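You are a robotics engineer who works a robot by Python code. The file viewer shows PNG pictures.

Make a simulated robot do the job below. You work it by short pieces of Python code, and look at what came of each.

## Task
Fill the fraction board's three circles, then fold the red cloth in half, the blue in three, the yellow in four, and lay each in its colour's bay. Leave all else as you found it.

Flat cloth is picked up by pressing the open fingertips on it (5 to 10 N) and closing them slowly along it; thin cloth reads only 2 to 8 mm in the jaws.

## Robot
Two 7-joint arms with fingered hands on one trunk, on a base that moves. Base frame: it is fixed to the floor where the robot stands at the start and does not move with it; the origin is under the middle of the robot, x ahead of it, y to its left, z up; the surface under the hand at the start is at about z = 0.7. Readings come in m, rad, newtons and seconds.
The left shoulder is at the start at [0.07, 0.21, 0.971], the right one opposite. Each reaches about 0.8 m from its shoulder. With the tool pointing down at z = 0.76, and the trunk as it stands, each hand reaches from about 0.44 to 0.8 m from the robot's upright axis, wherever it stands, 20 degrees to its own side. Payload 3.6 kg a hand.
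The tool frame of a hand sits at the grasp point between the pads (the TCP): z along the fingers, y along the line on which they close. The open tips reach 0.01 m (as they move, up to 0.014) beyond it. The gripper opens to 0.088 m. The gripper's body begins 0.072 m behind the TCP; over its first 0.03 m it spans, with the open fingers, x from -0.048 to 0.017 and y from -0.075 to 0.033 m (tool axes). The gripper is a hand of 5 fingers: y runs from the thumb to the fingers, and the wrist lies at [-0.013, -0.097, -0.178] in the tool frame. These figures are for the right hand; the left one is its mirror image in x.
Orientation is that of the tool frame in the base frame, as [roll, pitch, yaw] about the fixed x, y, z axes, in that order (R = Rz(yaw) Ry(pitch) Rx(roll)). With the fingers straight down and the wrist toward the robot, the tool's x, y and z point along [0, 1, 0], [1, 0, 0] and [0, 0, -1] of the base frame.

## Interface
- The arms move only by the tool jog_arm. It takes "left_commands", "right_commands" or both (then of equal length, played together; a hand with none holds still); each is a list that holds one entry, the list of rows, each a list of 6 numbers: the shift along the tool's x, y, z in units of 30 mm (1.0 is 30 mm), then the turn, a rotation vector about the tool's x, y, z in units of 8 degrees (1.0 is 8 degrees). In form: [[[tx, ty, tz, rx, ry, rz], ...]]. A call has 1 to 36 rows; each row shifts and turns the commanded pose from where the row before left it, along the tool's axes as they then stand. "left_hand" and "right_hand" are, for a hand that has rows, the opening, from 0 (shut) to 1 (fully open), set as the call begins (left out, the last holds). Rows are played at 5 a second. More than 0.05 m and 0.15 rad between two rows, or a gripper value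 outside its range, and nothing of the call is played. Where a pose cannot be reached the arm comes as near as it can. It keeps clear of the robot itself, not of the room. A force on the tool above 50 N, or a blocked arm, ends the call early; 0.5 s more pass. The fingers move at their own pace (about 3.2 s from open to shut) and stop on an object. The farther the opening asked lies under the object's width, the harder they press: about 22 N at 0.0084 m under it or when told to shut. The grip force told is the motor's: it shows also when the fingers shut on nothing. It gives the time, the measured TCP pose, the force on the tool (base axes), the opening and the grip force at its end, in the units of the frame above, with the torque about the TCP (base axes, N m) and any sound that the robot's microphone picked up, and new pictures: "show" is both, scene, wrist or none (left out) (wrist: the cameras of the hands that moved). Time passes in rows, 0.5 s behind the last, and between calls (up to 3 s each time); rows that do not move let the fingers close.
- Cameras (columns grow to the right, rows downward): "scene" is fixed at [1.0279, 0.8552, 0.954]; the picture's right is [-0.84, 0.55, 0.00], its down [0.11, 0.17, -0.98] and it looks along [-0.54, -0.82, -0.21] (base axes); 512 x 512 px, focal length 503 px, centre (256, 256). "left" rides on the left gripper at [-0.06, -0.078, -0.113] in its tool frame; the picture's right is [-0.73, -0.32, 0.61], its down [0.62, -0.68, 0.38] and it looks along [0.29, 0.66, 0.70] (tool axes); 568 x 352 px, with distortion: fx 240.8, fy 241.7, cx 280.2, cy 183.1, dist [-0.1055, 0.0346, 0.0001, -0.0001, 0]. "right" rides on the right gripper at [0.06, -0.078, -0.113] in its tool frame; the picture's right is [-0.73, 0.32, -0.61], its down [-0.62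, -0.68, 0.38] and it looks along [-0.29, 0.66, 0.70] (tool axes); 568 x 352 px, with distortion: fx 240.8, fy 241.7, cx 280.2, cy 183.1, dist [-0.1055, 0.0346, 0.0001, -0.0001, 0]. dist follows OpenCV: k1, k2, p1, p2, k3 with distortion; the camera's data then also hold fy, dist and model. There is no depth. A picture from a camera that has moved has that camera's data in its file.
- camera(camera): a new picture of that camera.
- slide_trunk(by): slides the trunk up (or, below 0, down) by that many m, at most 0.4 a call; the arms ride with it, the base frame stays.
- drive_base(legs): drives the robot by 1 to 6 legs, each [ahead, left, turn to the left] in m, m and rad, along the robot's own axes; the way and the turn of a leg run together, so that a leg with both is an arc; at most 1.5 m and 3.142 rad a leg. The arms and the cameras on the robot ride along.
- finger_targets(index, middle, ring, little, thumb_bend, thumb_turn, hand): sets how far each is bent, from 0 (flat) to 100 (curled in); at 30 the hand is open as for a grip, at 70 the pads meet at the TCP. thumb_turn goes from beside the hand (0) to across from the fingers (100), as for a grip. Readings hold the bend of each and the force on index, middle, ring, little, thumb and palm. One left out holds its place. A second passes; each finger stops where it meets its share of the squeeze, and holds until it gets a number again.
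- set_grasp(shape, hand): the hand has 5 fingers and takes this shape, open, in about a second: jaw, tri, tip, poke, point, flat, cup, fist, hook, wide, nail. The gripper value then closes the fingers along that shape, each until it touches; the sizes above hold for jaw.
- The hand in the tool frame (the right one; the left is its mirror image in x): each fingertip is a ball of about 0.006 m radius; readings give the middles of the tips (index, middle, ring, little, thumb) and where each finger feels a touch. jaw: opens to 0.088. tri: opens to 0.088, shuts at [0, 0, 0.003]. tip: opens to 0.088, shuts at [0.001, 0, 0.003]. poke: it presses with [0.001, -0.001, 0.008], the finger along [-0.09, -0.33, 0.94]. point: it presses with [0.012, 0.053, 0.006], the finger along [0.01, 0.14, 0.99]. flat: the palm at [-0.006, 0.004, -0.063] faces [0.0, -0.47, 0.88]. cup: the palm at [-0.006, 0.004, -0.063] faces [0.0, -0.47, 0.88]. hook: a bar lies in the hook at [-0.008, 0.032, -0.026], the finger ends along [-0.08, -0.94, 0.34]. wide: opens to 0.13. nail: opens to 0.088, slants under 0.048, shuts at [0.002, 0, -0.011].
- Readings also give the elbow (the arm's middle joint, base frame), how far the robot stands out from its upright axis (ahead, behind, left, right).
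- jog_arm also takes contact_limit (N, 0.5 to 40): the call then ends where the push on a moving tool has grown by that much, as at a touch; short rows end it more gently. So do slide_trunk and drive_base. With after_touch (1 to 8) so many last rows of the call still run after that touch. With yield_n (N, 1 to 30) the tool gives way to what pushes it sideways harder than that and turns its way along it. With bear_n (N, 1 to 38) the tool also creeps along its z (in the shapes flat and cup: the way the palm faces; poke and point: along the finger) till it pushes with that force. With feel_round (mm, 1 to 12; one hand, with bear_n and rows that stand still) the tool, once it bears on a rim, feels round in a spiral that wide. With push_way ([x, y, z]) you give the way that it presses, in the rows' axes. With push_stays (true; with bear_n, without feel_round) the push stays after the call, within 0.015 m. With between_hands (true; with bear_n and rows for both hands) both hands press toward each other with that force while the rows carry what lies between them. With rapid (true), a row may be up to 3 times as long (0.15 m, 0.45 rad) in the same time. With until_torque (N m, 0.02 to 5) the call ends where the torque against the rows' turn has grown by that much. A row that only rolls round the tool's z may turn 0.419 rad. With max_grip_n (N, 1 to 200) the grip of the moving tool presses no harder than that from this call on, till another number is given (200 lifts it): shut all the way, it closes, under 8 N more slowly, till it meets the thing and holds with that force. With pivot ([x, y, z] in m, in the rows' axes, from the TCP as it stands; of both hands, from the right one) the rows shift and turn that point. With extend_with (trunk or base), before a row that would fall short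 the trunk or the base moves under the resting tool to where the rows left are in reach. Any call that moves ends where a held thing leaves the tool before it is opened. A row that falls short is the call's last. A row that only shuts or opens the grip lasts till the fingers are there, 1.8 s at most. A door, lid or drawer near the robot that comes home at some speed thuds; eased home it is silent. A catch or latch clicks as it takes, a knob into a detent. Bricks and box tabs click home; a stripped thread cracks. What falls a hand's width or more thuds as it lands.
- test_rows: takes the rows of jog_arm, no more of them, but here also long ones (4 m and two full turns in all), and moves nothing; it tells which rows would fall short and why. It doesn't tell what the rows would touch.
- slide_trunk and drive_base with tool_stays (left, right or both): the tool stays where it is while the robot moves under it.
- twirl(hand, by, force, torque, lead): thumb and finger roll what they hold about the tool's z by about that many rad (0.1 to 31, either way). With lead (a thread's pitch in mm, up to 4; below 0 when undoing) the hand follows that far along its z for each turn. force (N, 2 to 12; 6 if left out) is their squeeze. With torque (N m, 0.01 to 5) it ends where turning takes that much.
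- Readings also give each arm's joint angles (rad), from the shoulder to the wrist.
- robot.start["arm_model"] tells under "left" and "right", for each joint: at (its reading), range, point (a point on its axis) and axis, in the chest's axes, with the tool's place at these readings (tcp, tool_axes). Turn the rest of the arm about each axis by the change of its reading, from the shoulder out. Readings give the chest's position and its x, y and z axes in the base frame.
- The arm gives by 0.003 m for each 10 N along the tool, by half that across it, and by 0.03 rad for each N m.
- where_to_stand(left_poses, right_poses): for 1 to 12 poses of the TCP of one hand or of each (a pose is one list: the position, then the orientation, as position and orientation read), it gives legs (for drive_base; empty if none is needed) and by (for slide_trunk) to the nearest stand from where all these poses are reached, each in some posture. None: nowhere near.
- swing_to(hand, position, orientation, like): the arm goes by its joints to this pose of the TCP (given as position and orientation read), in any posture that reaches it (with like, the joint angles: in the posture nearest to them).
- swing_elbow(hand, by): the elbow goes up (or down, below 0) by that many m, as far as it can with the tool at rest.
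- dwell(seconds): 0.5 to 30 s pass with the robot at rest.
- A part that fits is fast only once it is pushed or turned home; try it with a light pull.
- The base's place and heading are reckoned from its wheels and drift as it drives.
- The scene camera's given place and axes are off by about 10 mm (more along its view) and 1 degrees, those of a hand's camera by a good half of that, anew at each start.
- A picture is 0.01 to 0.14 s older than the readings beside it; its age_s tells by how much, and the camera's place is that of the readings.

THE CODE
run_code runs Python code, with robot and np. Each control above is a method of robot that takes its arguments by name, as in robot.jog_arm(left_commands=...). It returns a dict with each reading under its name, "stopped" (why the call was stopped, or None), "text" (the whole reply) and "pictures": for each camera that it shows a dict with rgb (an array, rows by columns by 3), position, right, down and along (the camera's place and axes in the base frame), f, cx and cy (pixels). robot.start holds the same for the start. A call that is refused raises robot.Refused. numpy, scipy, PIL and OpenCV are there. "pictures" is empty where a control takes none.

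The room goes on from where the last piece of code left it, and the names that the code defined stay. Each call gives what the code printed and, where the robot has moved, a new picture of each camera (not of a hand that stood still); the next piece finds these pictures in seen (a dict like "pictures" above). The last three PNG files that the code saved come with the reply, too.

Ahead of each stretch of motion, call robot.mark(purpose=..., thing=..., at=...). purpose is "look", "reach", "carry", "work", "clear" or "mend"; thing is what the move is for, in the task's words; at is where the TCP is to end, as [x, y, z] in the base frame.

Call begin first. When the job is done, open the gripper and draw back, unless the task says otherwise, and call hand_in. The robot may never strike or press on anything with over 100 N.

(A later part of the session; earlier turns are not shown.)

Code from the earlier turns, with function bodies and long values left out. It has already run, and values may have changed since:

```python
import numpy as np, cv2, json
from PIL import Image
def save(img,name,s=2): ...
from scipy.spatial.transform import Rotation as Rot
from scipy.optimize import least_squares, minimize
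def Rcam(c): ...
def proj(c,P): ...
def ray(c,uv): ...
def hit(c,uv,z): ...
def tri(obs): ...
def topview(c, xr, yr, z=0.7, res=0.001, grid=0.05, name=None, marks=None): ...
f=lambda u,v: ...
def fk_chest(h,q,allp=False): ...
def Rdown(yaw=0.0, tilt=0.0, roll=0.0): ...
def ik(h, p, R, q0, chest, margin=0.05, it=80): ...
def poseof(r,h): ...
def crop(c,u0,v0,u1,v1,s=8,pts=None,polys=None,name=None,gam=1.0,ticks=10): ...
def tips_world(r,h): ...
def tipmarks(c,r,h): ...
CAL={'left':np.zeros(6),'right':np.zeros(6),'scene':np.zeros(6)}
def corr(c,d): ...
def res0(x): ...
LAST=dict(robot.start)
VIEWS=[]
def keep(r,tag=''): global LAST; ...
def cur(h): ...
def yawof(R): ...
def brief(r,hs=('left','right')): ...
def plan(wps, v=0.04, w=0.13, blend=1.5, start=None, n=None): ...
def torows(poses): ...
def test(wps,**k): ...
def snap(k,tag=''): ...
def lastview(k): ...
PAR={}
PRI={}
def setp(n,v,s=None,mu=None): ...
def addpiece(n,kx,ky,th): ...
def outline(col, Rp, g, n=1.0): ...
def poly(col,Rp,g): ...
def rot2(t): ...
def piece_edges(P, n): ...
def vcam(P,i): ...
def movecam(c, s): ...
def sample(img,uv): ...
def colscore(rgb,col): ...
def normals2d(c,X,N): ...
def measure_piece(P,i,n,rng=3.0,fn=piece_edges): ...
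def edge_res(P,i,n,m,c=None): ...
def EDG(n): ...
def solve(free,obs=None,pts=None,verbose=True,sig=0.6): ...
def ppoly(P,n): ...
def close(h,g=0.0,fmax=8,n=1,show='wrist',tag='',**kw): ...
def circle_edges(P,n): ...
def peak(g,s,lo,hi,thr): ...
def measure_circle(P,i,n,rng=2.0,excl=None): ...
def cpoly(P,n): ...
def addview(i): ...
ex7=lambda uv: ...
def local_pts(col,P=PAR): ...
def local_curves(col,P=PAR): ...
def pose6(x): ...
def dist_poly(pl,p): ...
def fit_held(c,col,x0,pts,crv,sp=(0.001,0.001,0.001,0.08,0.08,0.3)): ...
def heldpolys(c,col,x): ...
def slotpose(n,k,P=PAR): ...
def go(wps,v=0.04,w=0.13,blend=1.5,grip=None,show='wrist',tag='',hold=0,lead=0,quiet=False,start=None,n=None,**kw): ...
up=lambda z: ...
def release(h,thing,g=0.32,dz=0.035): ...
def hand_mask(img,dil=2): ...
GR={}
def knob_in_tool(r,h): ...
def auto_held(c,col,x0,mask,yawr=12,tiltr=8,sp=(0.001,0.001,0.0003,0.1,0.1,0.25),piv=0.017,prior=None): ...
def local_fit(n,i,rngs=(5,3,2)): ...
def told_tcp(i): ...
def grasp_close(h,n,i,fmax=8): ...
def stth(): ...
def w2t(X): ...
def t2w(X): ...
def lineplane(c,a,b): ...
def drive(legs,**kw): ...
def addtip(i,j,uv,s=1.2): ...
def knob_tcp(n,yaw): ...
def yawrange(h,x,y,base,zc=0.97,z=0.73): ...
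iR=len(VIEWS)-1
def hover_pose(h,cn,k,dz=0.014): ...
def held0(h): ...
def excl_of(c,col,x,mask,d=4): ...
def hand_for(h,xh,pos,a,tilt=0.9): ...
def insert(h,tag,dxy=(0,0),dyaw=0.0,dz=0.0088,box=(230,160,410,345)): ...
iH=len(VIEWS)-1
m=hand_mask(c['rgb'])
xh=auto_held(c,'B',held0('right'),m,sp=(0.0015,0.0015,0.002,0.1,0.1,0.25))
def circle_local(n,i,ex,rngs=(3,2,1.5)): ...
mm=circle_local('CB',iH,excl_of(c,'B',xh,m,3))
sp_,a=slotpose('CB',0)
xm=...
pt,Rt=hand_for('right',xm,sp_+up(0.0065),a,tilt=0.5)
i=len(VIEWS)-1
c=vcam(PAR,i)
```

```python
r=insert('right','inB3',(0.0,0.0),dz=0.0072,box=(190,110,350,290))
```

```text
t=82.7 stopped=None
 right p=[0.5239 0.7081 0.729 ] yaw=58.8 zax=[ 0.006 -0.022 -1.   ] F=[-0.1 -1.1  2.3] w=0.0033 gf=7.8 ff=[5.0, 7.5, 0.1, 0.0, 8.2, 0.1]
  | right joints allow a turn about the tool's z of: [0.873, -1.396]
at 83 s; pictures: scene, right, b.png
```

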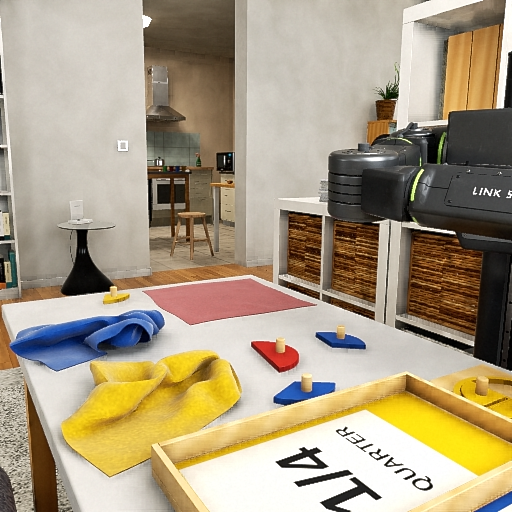

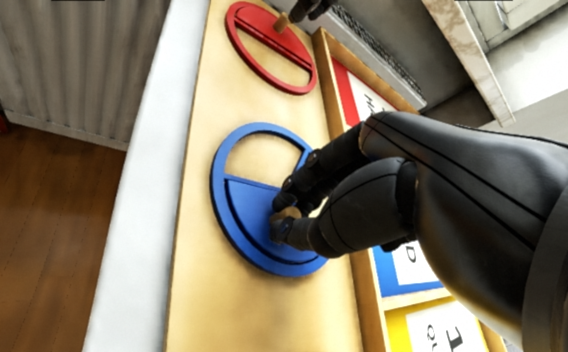

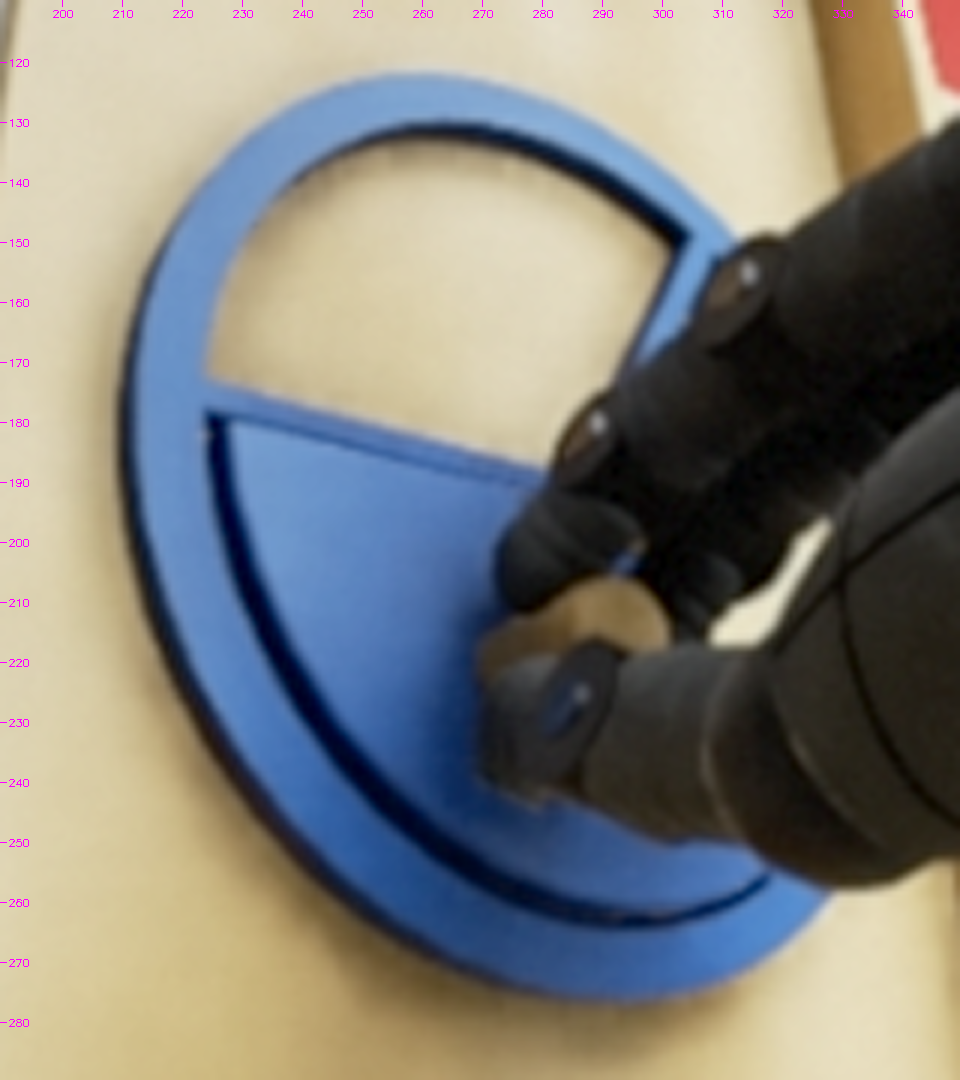

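```python
r=release('right','blue third piece',dz=0.035); iRel=len(VIEWS)-1; addview(iRel)
crop(vcam(PAR,iRel),170,120,350,300,5,name='c.png',gam=0.8)
pR,RR=cur('right'); pL,RL=cur('left')
qR,QR=knob_tcp('Y4',-48); qL,QL=knob_tcp('B1',5)
robot.mark(purpose='reach',thing='last yellow quarter and second blue third',at=list(qR))
wp={'right':[(pR+[0.01,-0.10,0.02],Rdown(48)),([0.61,0.24,0.79],Rdown(2)),(qR+[-0.008,0.015,0.055],QR),(qR+up(0.02),QR),(qR,QR)],
    'left':[(pL+[0,-0.06,0.012],RL),([0.55,0.58,0.78],Rdown(30)),(qL+[0,0.015,0.052],QL),(qL+up(0.02),QL),(qL,QL)]}
vv=[0.04,0.046,0.046,0.025,0.014]
rt=test(wp,v=vv); assert 'every row is in reach' in rt['text']
r=go(wp,v=vv,tag='atY4B1')
def lastidx(k): return [i for i,v in enumerate(VIEWS) if v['cam']==k][-1]
iA,iB=lastidx('left'),lastidx('right'); local_fit('B1',iA); local_fit('Y4',iB,(7,4,2))
for h,i,n,nm in (('left',iA,'B1','a.png'),('right',iB,'Y4','b.png')):
    c=vcam(PAR,i); crop(c,200,150,380,320,5,tipmarks(corr(VIEWS[i]['c'],CAL[h]),LAST,h),polys=[proj(c,q) for q in ppoly(PAR,n)],name=nm)
    print(cur(h)[1].T@(w2t(np.r_[PAR[n][:2],0.717])-cur(h)[0]))
```

```text
23 rows: every row is in reach
left fingertips at the last pose, as now bent (base frame): [[0.568, 0.314, 0.718], [0.567, 0.327, 0.718], [0.54, 0.339, 0.767], [0.538, 0.348, 0.773], [0.526, 0.317, 0.719]]
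right fingertips at the last pose, as now bent (base frame): [[0.773, -0.089, 0.72], [0.763, -0.098, 0.72], [0.735, -0.088, 0.77], [0.726, -0.094, 0.775], [0.741, -0.064, 0.721]]
t=91.5 stopped=None
 right p=[ 0.7546 -0.0788  0.7231] yaw=-47.9 zax=[ 0.004 -0.004 -1.   ] F=[ 0.3  0.  -0.7] w=0.0278 gf=0.0 ff=[0.0, 0.0, 0.1, 0.0, 0.0, 0.0]
 left p=[0.5472 0.3185 0.72  ] yaw=5.1 zax=[-0.001  0.004 -1.   ] F=[0.6 0.7 0.6] w=0.0281 gf=0.1 ff=[0.0, 0.0, 0.0, 0.0, 0.1, 0.1]
  | left joints allow a turn about the tool's z of: [1.222, -0.349]
  | right joints allow a turn about the tool's z of: [0.873, -1.92]
B1 local fit [0.5473 0.3235 3.4738] moved [-0.0009 -0.0013 -0.0019] 18 rms 0.17
Y4 local fit [ 0.7531 -0.0776  1.991 ] moved [-0.0022 -0.0056  0.0075] 29 rms 0.45
[-0.0005 -0.0021  0.003 ]
[-0.0076  0.0004  0.0061]
at 92 s; pictures: scene, right, left, c.png, a.png, b.png
```

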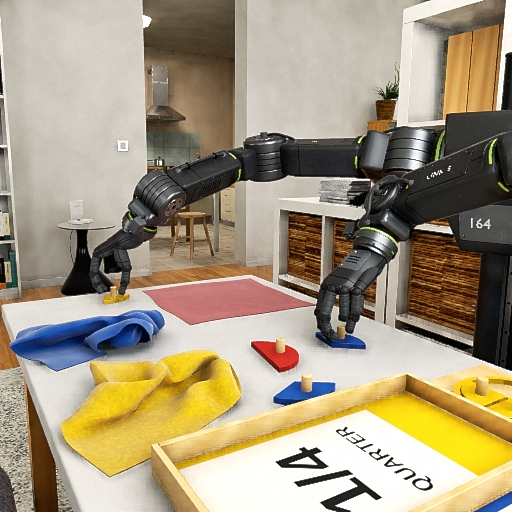

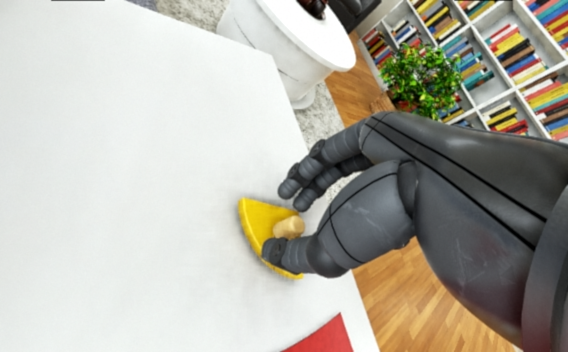

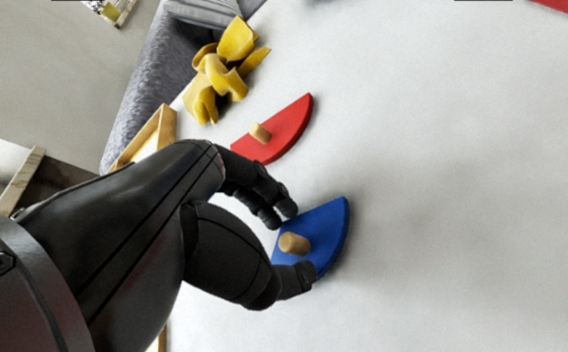

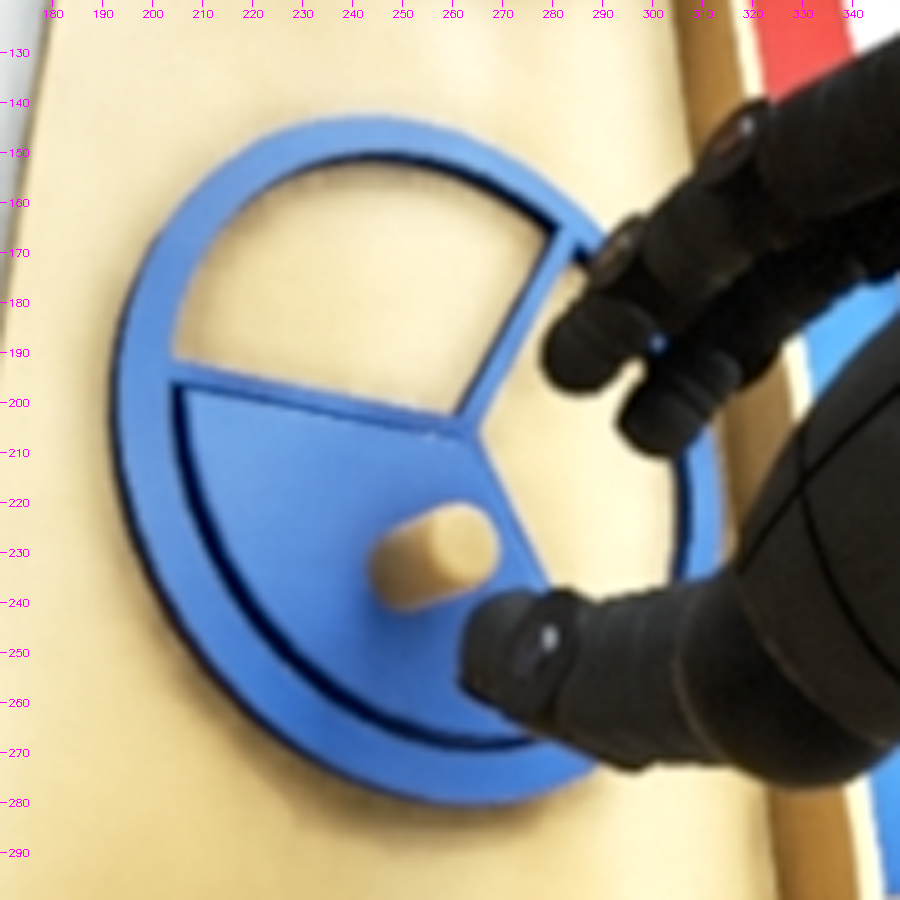

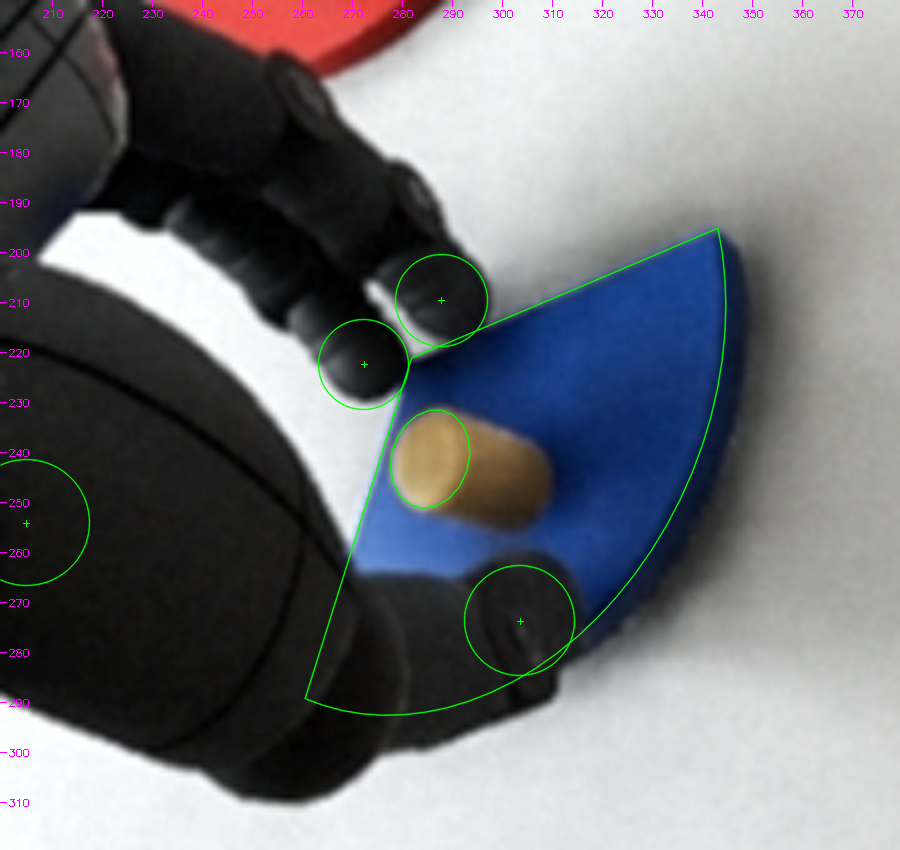

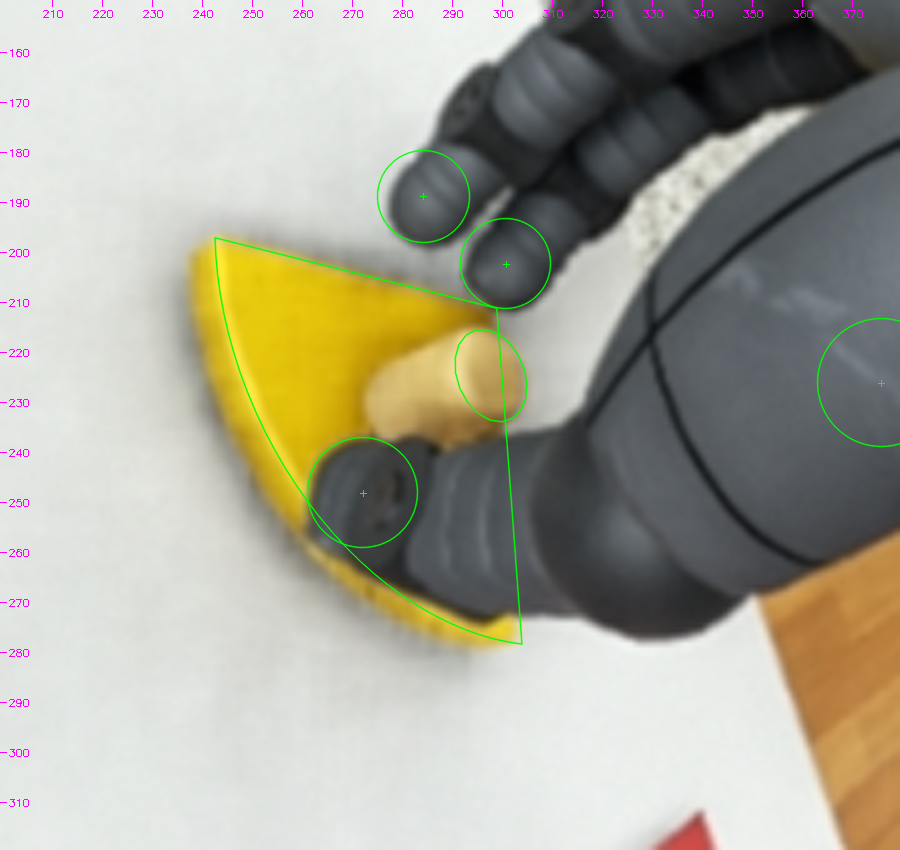

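```python
MOUNT={}
for h in ('left','right'):
    ts=[];rs=[]
    for v in VIEWS:
        if v['cam']==h:
            p,R=poseof(v['r'],h); ts.append(R.T@(v['c']['position']-p)); rs.append(Rcam(v['c'])@R)
    MOUNT[h]=(np.array([0.06 if h=='right' else -0.06,-0.078,-0.113])*0+np.mean(ts,0),Rot.from_matrix(np.array(rs)).mean().as_matrix()); print(h,MOUNT[h][0],np.std(ts,0))
def told_tcp(i):
    v=VIEWS[i]; t,M=MOUNT[v['cam']]; R=Rot.from_matrix(Rcam(v['c']).T@M).as_matrix()
    return np.asarray(v['c']['position'])-R@t,R
def knob_off(n,i):
    p,R=told_tcp(i); d=R.T@(w2t(np.r_[PAR[n][:2],0.7208])-p); return d+[0,0.0006,0]
dL,dR=knob_off('B1',iA),knob_off('Y4',iB); print(dL,dR)
dL[2]=0
row=lambda d:[float(a) for a in np.r_[d/0.03,0,0,0]]
Z6=[0.]*6
r=keep(robot.jog_arm(left_commands=[[row(dL/2),row(dL/2)]],right_commands=[[row(dR/2),row(dR/2)]],show='wrist'),'atY4B1b'); brief(r)
iA,iB=lastidx('left'),lastidx('right'); local_fit('B1',iA); local_fit('Y4',iB)
dL,dR=knob_off('B1',iA),knob_off('Y4',iB); print(dL,dR)
assert max(np.linalg.norm(dL[:2]),np.linalg.norm(dR[:2]))<0.0018
r=keep(robot.jog_arm(left_commands=[[Z6]],right_commands=[[Z6]],left_hand=0.0,right_hand=0.0,max_grip_n=8,show='wrist'),'gripY4B1'); brief(r)
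def note_grip(h,n):
    p,R=told_tcp(lastidx(h)); GR[h]=dict(n=n,dz=p[2]-PAR['zt'][0],rel=PAR[n][2]-stth()-np.radians(yawof(R)))
note_grip('left','B1'); note_grip('right','Y4')
```

```text
left [-0.0596 -0.0779 -0.1124] [0.0002 0.0004 0.0001]
right [ 0.0607 -0.0779 -0.1142] [0.0004 0.0005 0.0001]
[-0.0006 -0.0012 -0.0007] [-0.0064  0.0021  0.0022]
t=92.4 stopped=None
 left p=[0.5462 0.3183 0.7207] yaw=5.1 zax=[-0.001  0.004 -1.   ] F=[0.8 0.4 0.3] w=0.0281 gf=0.0 ff=[0.1, 0.0, 0.1, 0.1, 0.0, 0.0]
 right p=[ 0.751  -0.0841  0.7203] yaw=-47.9 zax=[ 0.004 -0.004 -1.   ] F=[ 0.3 -0.1 -0.3] w=0.0278 gf=0.1 ff=[0.0, 0.1, 0.0, 0.0, 0.0, 0.0]
  | left joints allow a turn about the tool's z of: [1.222, -0.349]
  | right joints allow a turn about the tool's z of: [0.873, -1.92]
B1 local fit [0.5472 0.3235 3.4781] moved [-0.0001  0.      0.0042] 19 rms 0.21
Y4 local fit [ 0.7529 -0.0779  1.9859] moved [-0.0003 -0.0003 -0.0051] 32 rms 0.57
[-0.0004 -0.0002 -0.0001] [-0.0006  0.0006 -0.0007]
t=94.3 stopped=None
 left p=[0.5462 0.3183 0.7206] yaw=5.1 zax=[-0.001  0.004 -1.   ] F=[0.7 0.5 0.5] w=0.0044 gf=8.1 ff=[3.9, 5.5, 0.1, 0.0, 6.6, 0.1]
 right p=[ 0.751  -0.0842  0.7201] yaw=-47.9 zax=[ 0.004 -0.004 -1.   ] F=[ 0.  -0.1 -0.5] w=0.0052 gf=5.8 ff=[2.9, 3.5, 0.1, 0.0, 4.5, 0.0]
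  | left joints allow a turn about the tool's z of: [1.222, -0.349]
  | right joints allow a turn about the tool's z of: [0.873, -1.92]
at 94 s; pictures: scene, right, left
```

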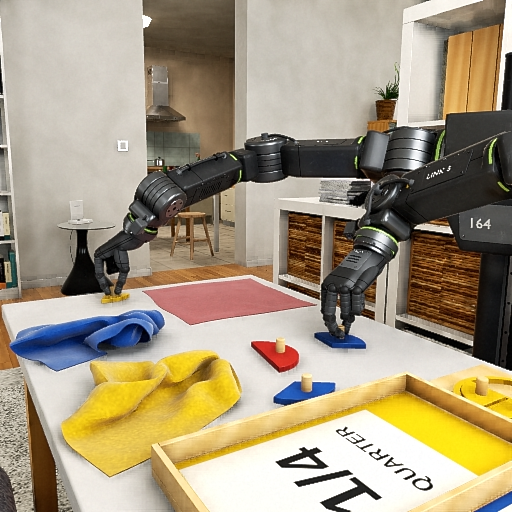

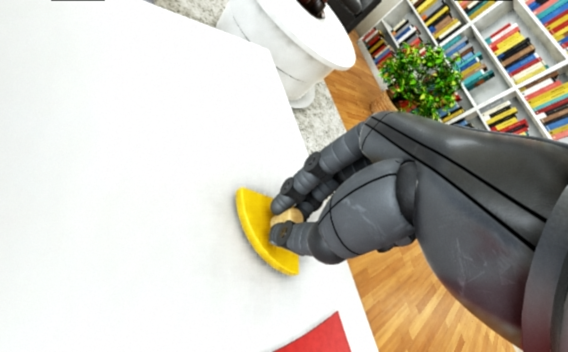

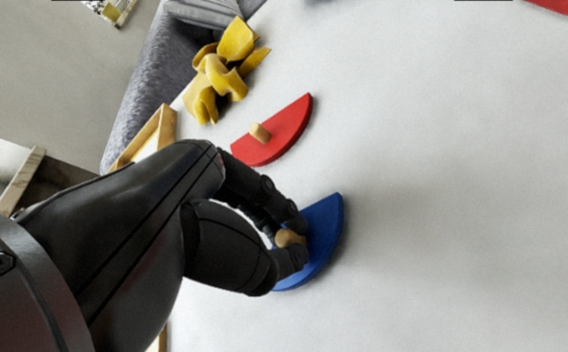

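```python
tL,yL=hover_pose('left','CB',2); tR,yR=hover_pose('right','CY',2); print(tL,yL,tR,yR)
pR,RR=cur('right'); pL,RL=cur('left')
robot.mark(purpose='carry',thing='second blue third and last yellow quarter',at=list(tL-up(0.014)))
wp={'right':[(pR+[-0.005,0.005,0.06],RR),([0.63,0.18,0.79],Rdown(5)),(tR+[0.004,-0.025,0.033],Rdown(yR-3)),(tR,Rdown(yR))],
    'left':[(pL+up(0.055),RL),([0.54,0.56,0.78],Rdown(-38)),(tL+[0,-0.012,0.033],Rdown(yL+1)),(tL,Rdown(yL))]}
vv=[0.024,0.042,0.042,0.016]
rt=test(wp,v=vv); assert 'every row is in reach' in rt['text']
r=go(wp,v=vv,hold=2,tag='hoverY4B1'); print(r['left_elbow'])
def hover_fit(h,cn,box,name,**k):
    i=lastidx(h); addview(i); c=vcam(PAR,i); col=cn[1]
    m=hand_mask(c['rgb'])
    if h=='left': m[:,314:]=False
    else: m[:,:266]=False
    xh=auto_held(c,col,held0(h),m,**k)
    if col!='Y': circle_local(cn,i,excl_of(c,col,xh,m,3))
    crop(c,*box,7,polys=heldpolys(c,col,xh)[:3]+[proj(c,q) for q in cpoly(PAR,cn)],name=name,gam=0.7)
    return xh,c
xL,cL_=hover_fit('left','CB',(240,170,400,330),'a.png')
xR,cR_=hover_fit('right','CY',(190,150,350,310),'b.png')
crop(cR_,190,150,350,310,7,name='c.png',gam=0.7)
```

```text
[0.5279 0.7623 0.7427] -75.8395487772761 [0.5141 0.5507 0.7418] 61.66365766792515
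23 rows: every row is in reach
left fingertips at the last pose, as now bent (base frame): [[0.522, 0.754, 0.737], [0.538, 0.757, 0.738], [0.546, 0.773, 0.792], [0.556, 0.775, 0.797], [0.526, 0.771, 0.739]]
right fingertips at the last pose, as now bent (base frame): [[0.511, 0.559, 0.74], [0.525, 0.553, 0.741], [0.529, 0.535, 0.795], [0.537, 0.529, 0.8], [0.509, 0.541, 0.742]]
t=100.5 stopped=None
 right p=[0.514  0.5501 0.7441] yaw=61.8 zax=[-0.001 -0.001 -1.   ] F=[ 0.1 -0.2 -0.8] w=0.0037 gf=8.2 ff=[4.0, 5.1, 0.0, 0.1, 6.4, 0.0]
 left p=[0.528  0.7619 0.741 ] yaw=-75.7 zax=[-0.003  0.001 -1.   ] F=[0.7 0.6 0.2] w=0.0048 gf=8.0 ff=[4.5, 5.7, 0.1, 0.1, 6.7, 0.1]
  | left joints allow a turn about the tool's z of: [0.698, -3.316]
  | right joints allow a turn about the tool's z of: [1.92, -0.524]
[0.229, 0.885, 0.979]
held: scores [57.3 57.  56.4 56.2] of 101 pos [0.5267 0.7675 0.7212] d [-0.0012 -0.0003 -0.0001] tilt/yaw [ -0.4899   5.1683 120.9245] dyaw 2.4
CB [0.54   0.7403 3.1125] moved [-0.002  -0.0022 -0.    ] 37 rms 0.28
held: scores [38.5 37.8 37.5 37.5] of 95 pos [0.5163 0.5576 0.7252] d [0.0009 0.0016 0.    ] tilt/yaw [  1.2159   2.7669 221.3059] dyaw -2.2
at 100 s; pictures: scene, right, left, a.png, b.png, c.png
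```

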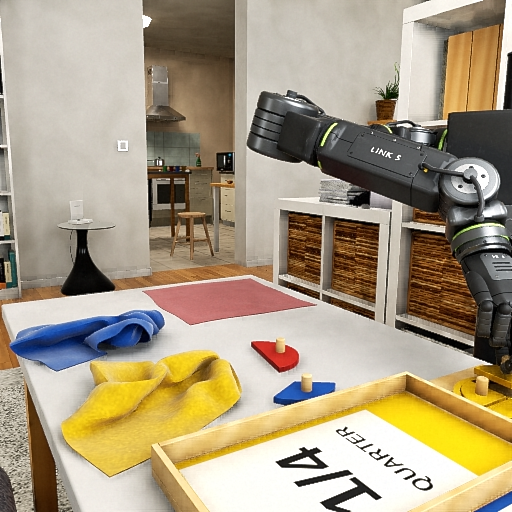

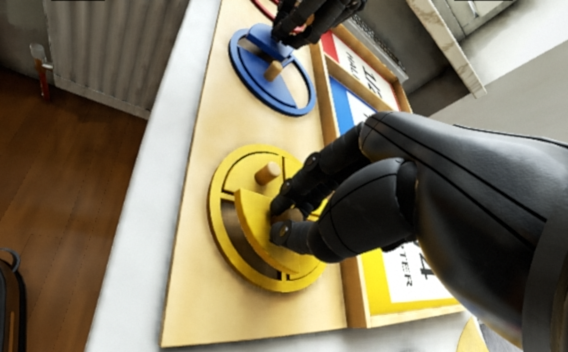

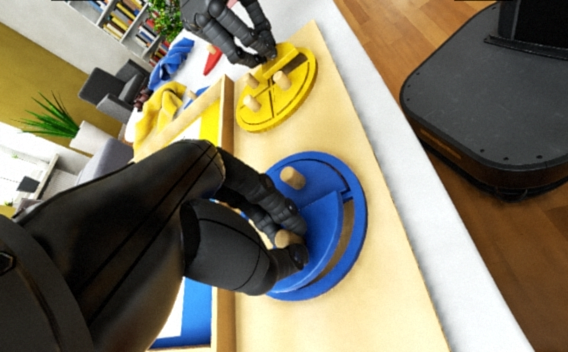

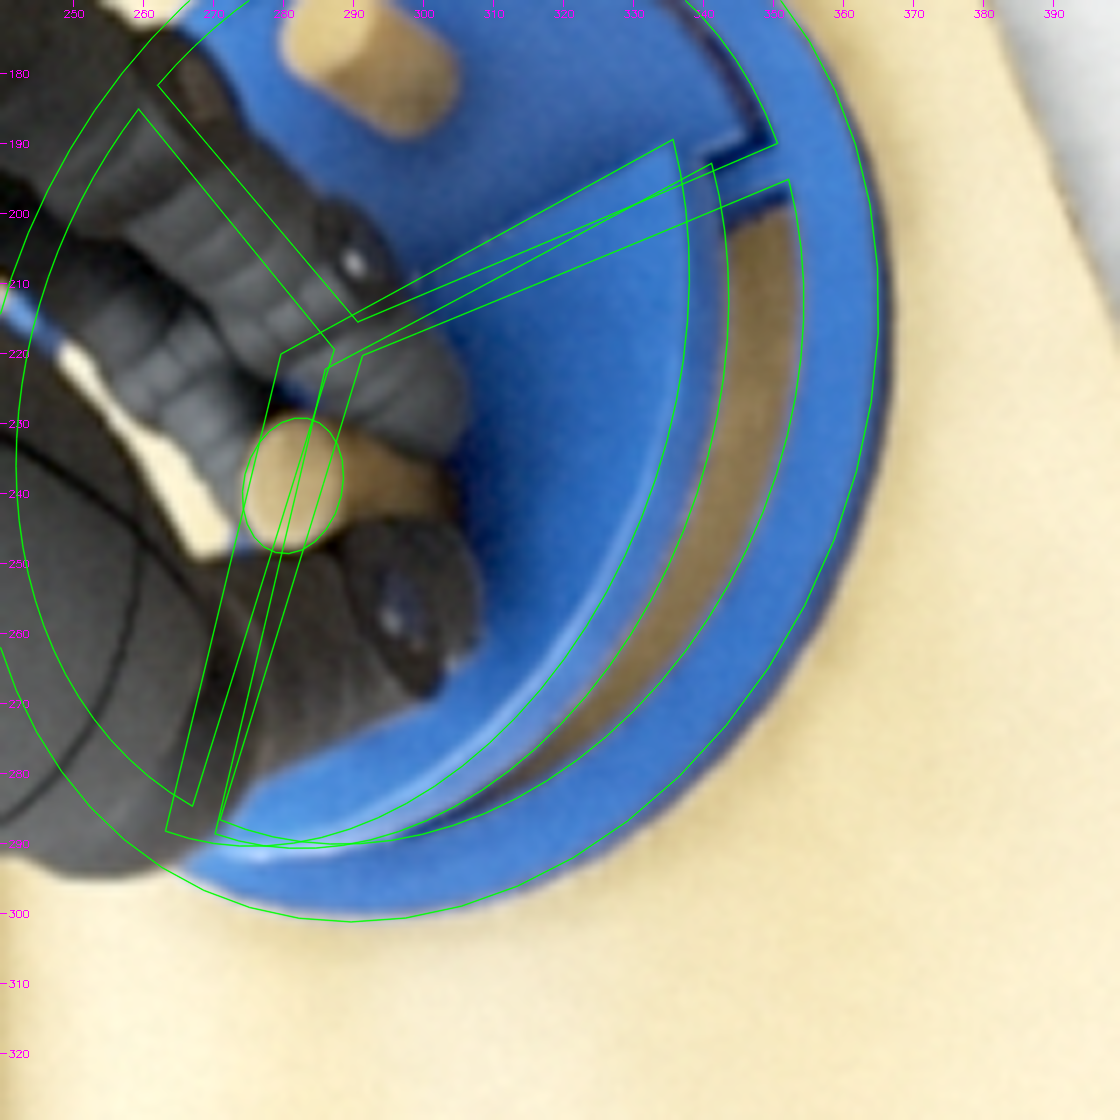

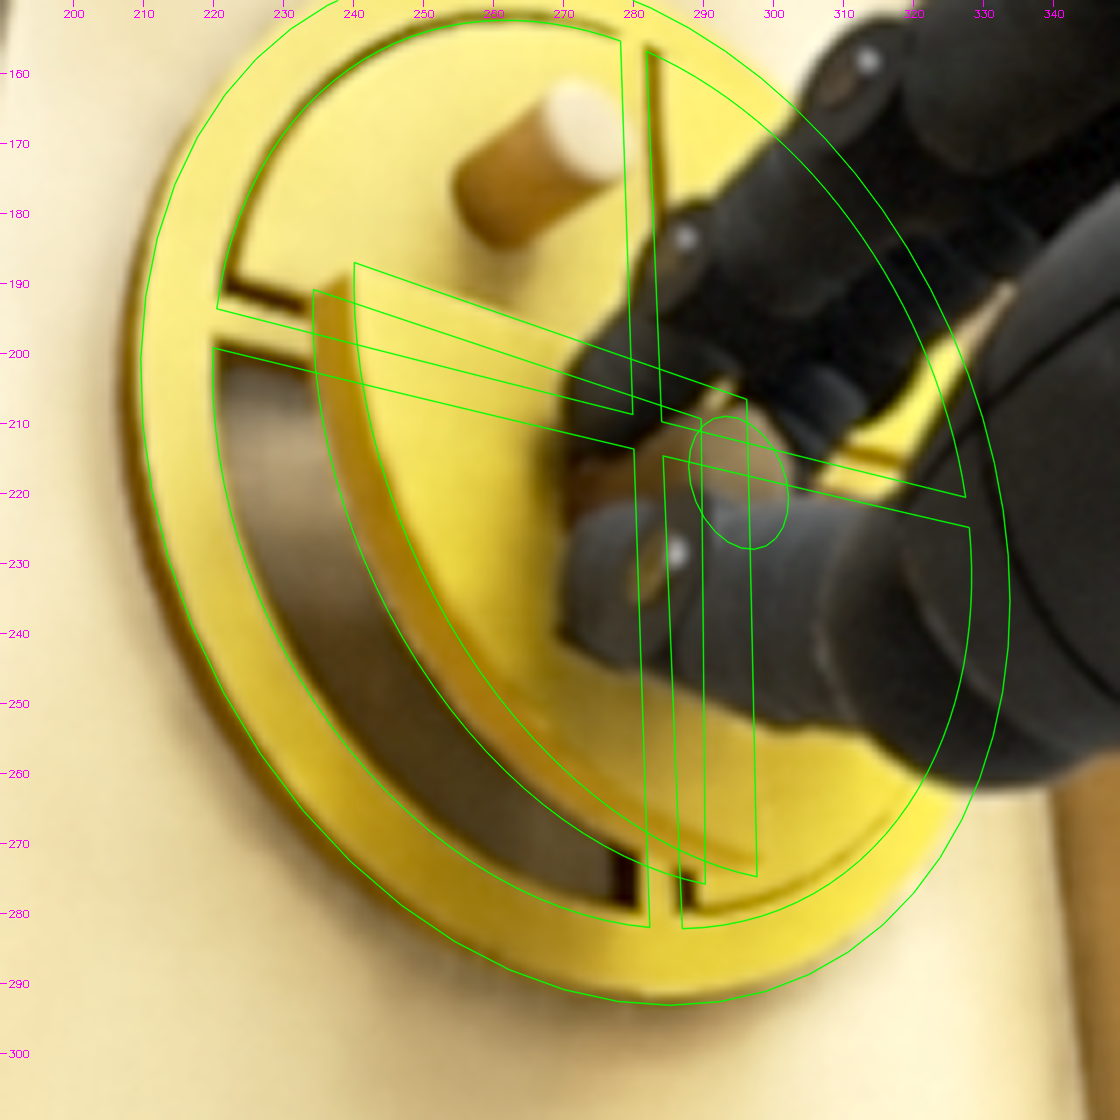

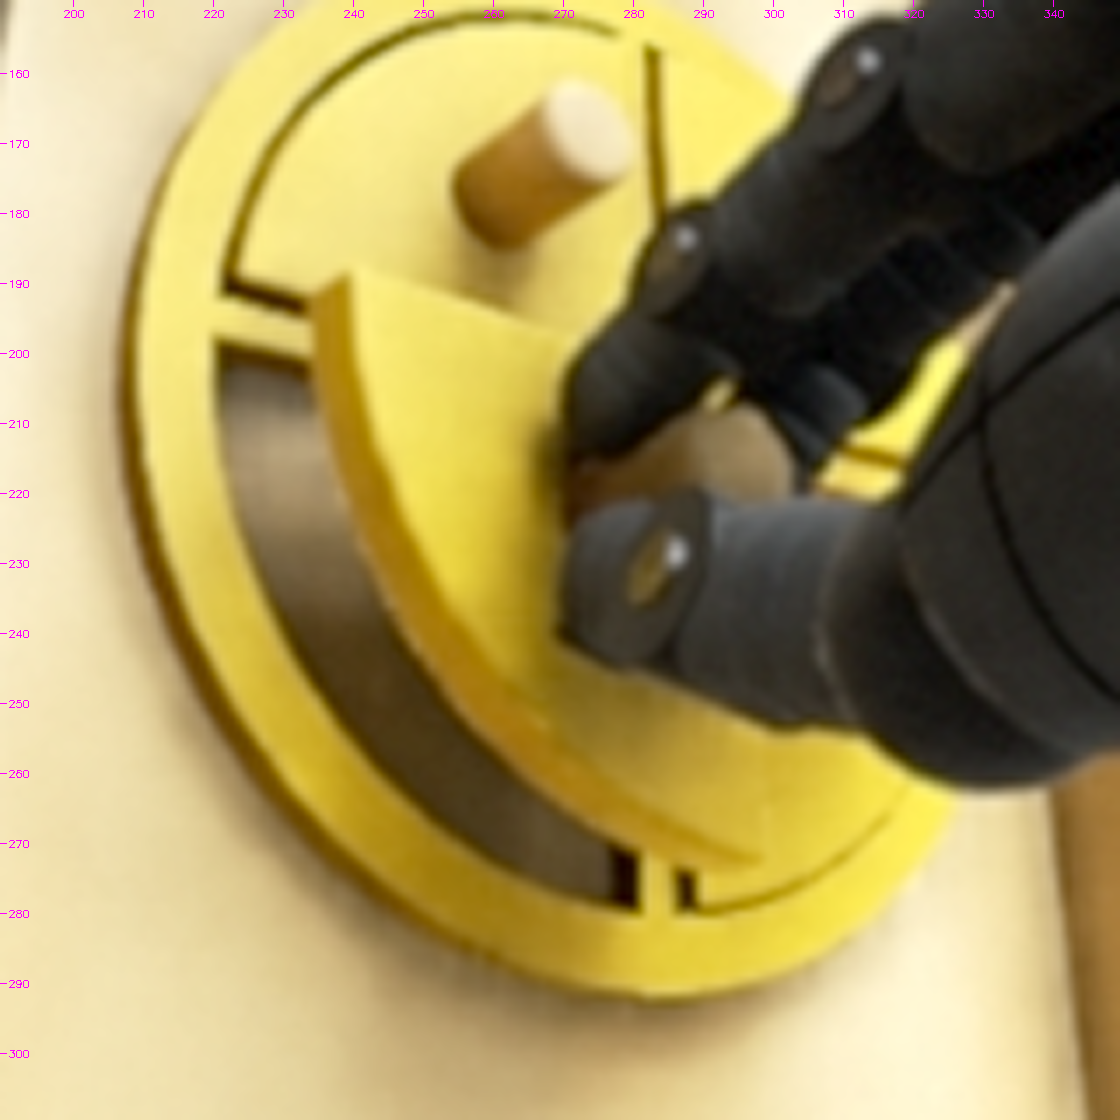

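```python
xR=fit_held(cR_,'Y',xR,{'Mt':(239.7,187.8),'Mb':(234,191.7),'Pt':(299,272.5),'Pb':(291.5,274.2)},{'top':[(255,192),(268,196)],'bot':[(240,226),(252,247),(266,262),(280,270.7)],'ktop':[(294,207.3),(303,217)]},sp=(0.001,0.001,0.0005,0.06,0.06,0.1))
def circle_pts(n,c,pts):
    x0=PAR[n].copy()
    def res(x):
        P=dict(PAR); P[n]=x; pl=[proj(c,np.vstack([q,q[:1]])) for q in cpoly(P,n)]
        return np.r_[[min((dist_poly(q,np.array(u,float)) for q in pl),key=abs)/0.5 for u in pts],(x-x0)/[0.003,0.003,0.004]]
    s=least_squares(res,x0,x_scale=[1e-3,1e-3,1e-2]); PAR[n]=s.x; print(n,s.x,s.x-x0,np.round(s.fun,1))
circle_pts('CY',cR_,[(227,199.3),(281.3,276),(220.6,215),(228,239),(241,257),(258,272),(274,279.3),(283,291.3),(305,287.3),(209,200),(216,232)])
sL,aL=slotpose('CB',2); sR,aR=slotpose('CY',2)
def hand_for(h,xh,pos,a,tilt=0.9):
    xx=np.array(xh); xx[3:5]*=tilt; t,Rp_=pose6(xx); p,R=cur(h); Rz=Rot.from_euler('z',stth()).as_matrix()
    D=Rot.from_euler('z',a).as_matrix()@Rp_.T
    return w2t(pos+D@(t2w(p)-t)),Rz.T@D@Rz@R
wp={'left':[hand_for('left',xL,sL+up(0.0075),aL,0.7)],'right':[hand_for('right',xR,sR+up(0.0075),aR,0.7)]}
r=go(wp,v=0.007,w=0.06,tag='nearY4B1')
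def near_show(h,cn,k,dz,box,s=7):
    i=lastidx(h); addview(i); c=vcam(PAR,i); sp_,a=slotpose(cn,k)
    return np.hstack([crop(c,*box,s,polys=heldpolys(c,cn[1],np.r_[sp_+up(dz),0,0,a])[:3]+[proj(c,q) for q in cpoly(PAR,cn)],gam=0.7),crop(c,*box,s,gam=0.7)])
Image.fromarray(near_show('left','CB',2,0.0075,(255,175,370,305),8)).save('a.png')
Image.fromarray(near_show('right','CY',2,0.0075,(210,175,320,290),8)).save('b.png')
```

```text
pos [0.5162 0.558  0.7254] tilt/yaw deg [  0.4115   4.2939 223.7731] sd [0.0004 0.0002 0.0004] [0.8846 1.3833 0.717 ] res [-0.1  0.4  0.4 -0.2  0.4  0.4 -0.1 -0.9 -0.9 -0.7  0.4  0.7  0.2 -0.2  0.5  0.8  1.2  0.6  0.5  0.3  1.4  1.2]
CY [ 0.5363  0.5772 -0.0303] [-0.0003  0.001  -0.0017] [ 0.2 -0.7  0.4  1.4 -0.4  0.   0.5 -0.2  0.4  0.6 -2.4 -0.1  0.3 -0.4]
t=101.7 stopped=None
 left p=[0.5264 0.7601 0.7365] yaw=-78.4 zax=[ 0.062 -0.001 -0.998] F=[0.6 0.2 0.2] w=0.0048 gf=7.6 ff=[4.4, 5.7, 0.1, 0.0, 6.6, 0.0]
 right p=[0.5115 0.5493 0.7353] yaw=61.3 zax=[ 0.051 -0.005 -0.999] F=[-0.2  0.6  0.1] w=0.0037 gf=8.0 ff=[4.0, 5.1, 0.0, 0.0, 6.4, 0.1]
  | left joints allow a turn about the tool's z of: [0.873, -3.491]
  | right joints allow a turn about the tool's z of: [1.745, -0.524]
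at 102 s; pictures: scene, right, left, a.png, b.png
```

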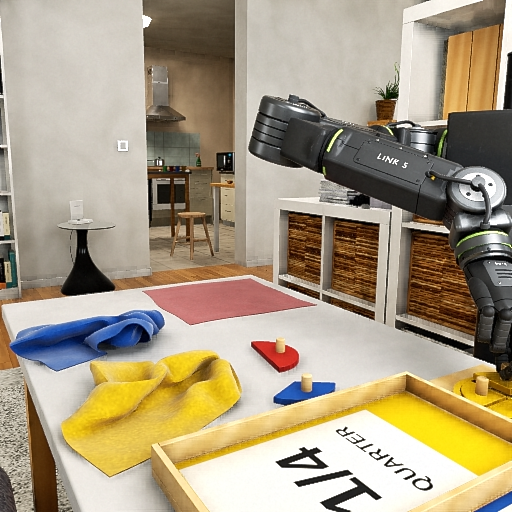

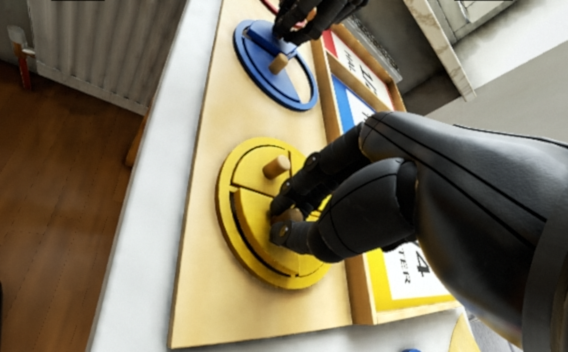

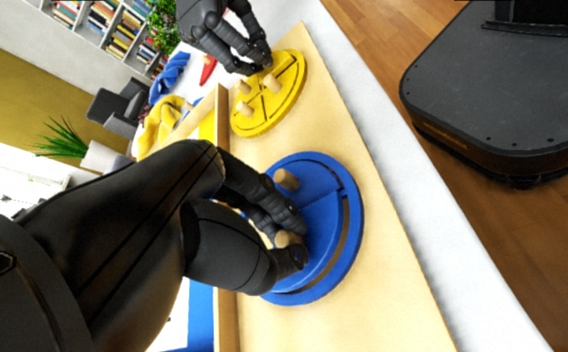

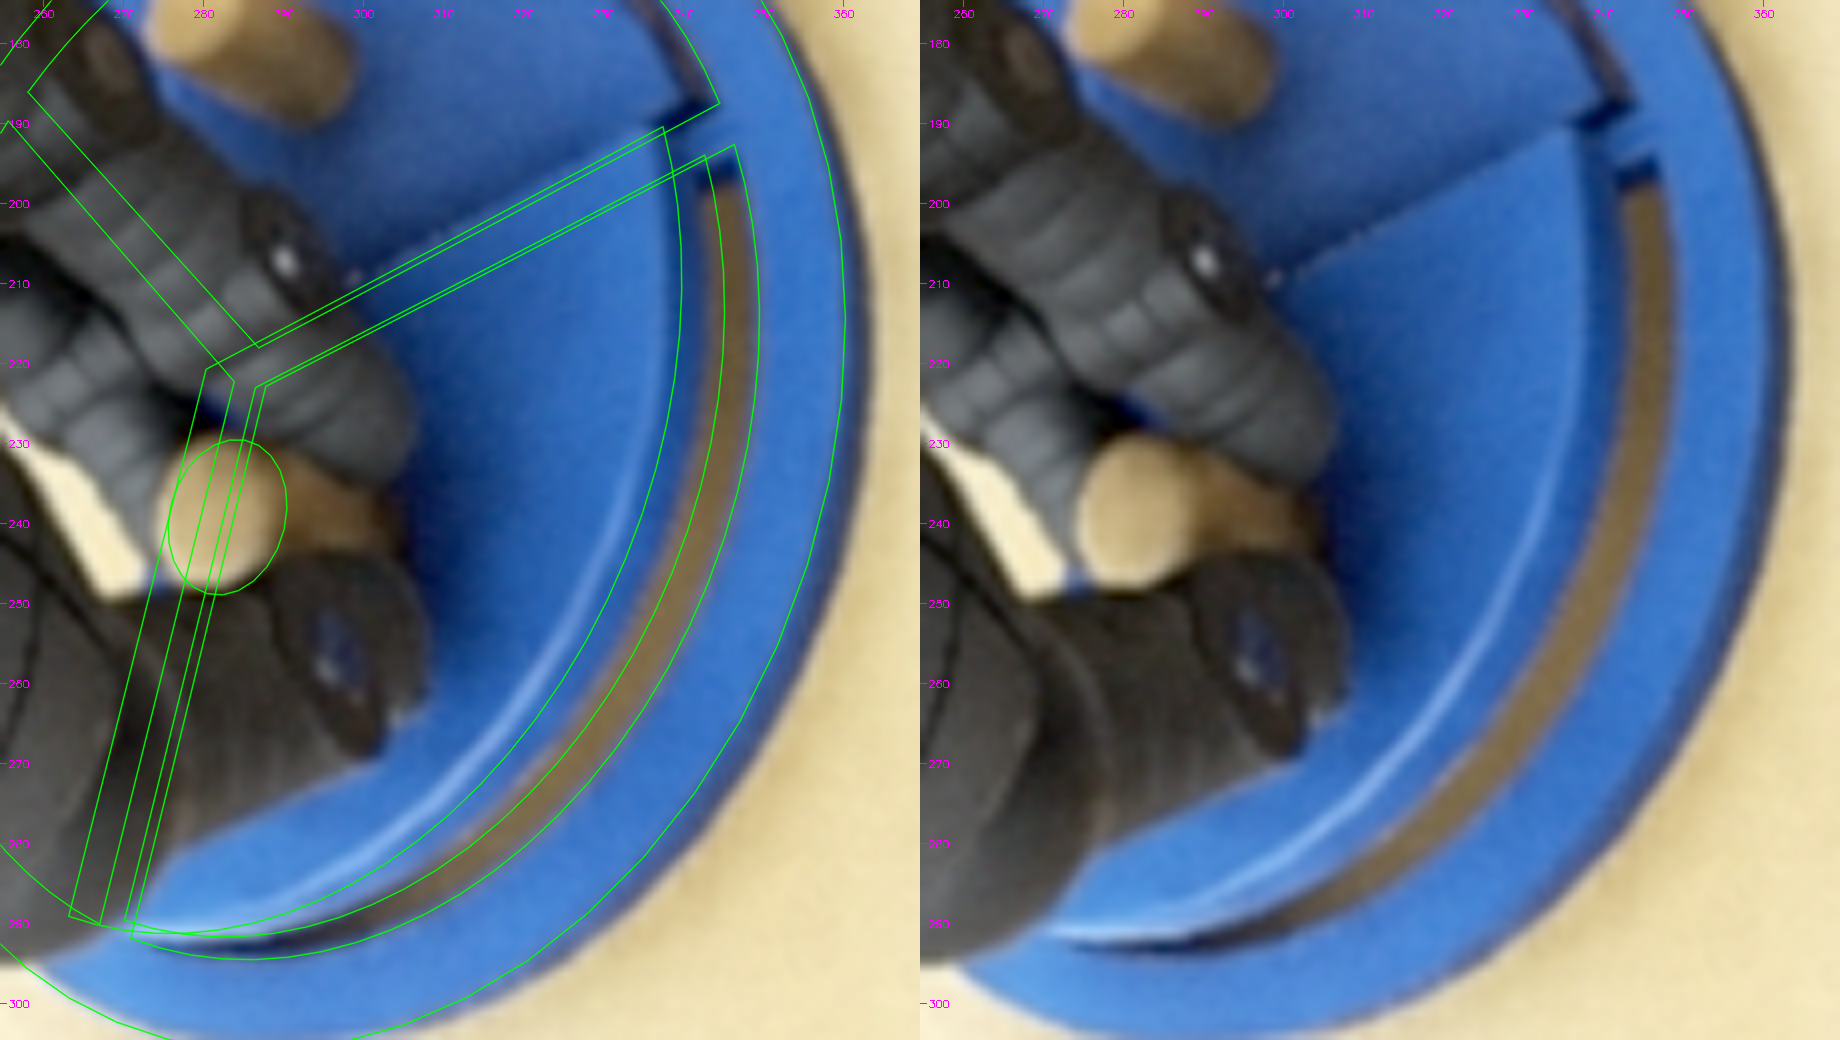

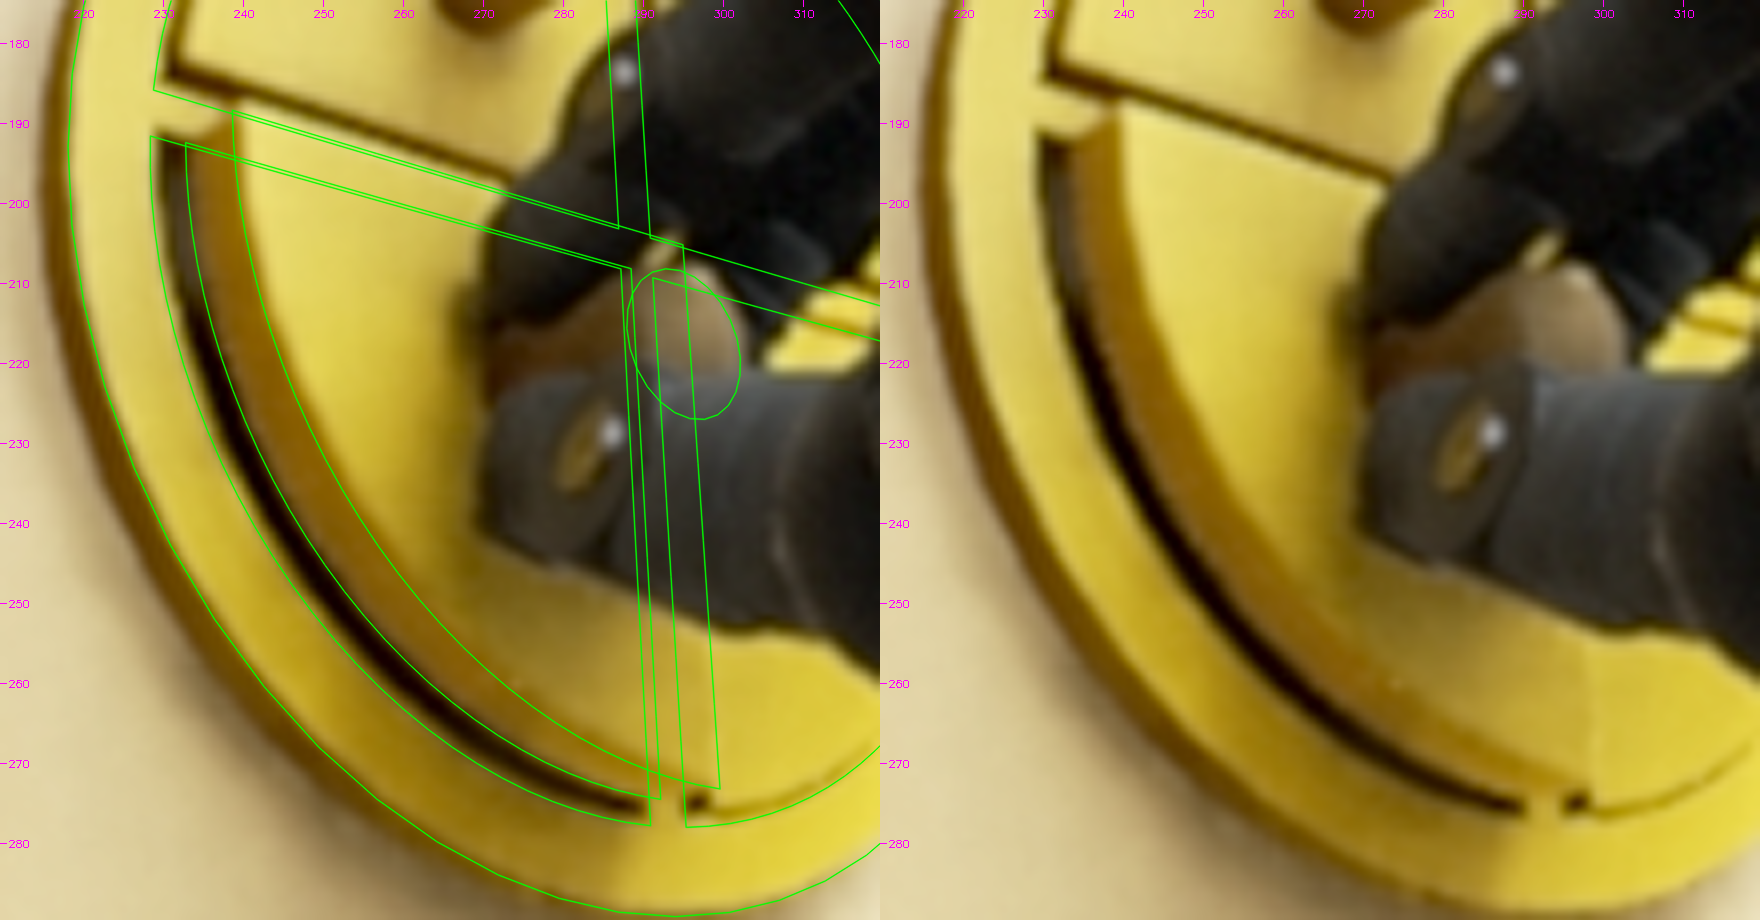

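```python
pR,RR=cur('right'); pL,RL=cur('left')
wp={'left':[(pL+[-0.0004,0.0002,-0.002],RL),(pL+[-0.0004,0.0002,-0.008],RL)],'right':[(pR-up(0.002),RR),(pR-up(0.0078),RR)]}
r=go(wp,v=0.004,blend=1.0,contact_limit=4,tag='inY4B1')
crop(lastview('left'),245,150,375,315,6,name='a.png',gam=0.7)
crop(lastview('right'),210,160,340,295,7,name='b.png',gam=0.7)
```

```text
t=102.9 stopped=None
 left p=[0.526  0.7612 0.729 ] yaw=-78.4 zax=[ 0.062 -0.001 -0.998] F=[ 0.4 -0.2  0.4] w=0.0048 gf=7.1 ff=[3.4, 5.4, 0.1, 0.1, 6.6, 0.0]
 right p=[0.5112 0.5493 0.7276] yaw=61.3 zax=[ 0.052 -0.003 -0.999] F=[0.7 0.3 0.7] w=0.0037 gf=8.0 ff=[4.0, 5.2, 0.0, 0.0, 6.6, 0.1]
  | left joints allow a turn about the tool's z of: [0.873, -0.873]
  | right joints allow a turn about the tool's z of: [1.745, -0.524]
at 103 s; pictures: scene, right, left, a.png, b.png
```

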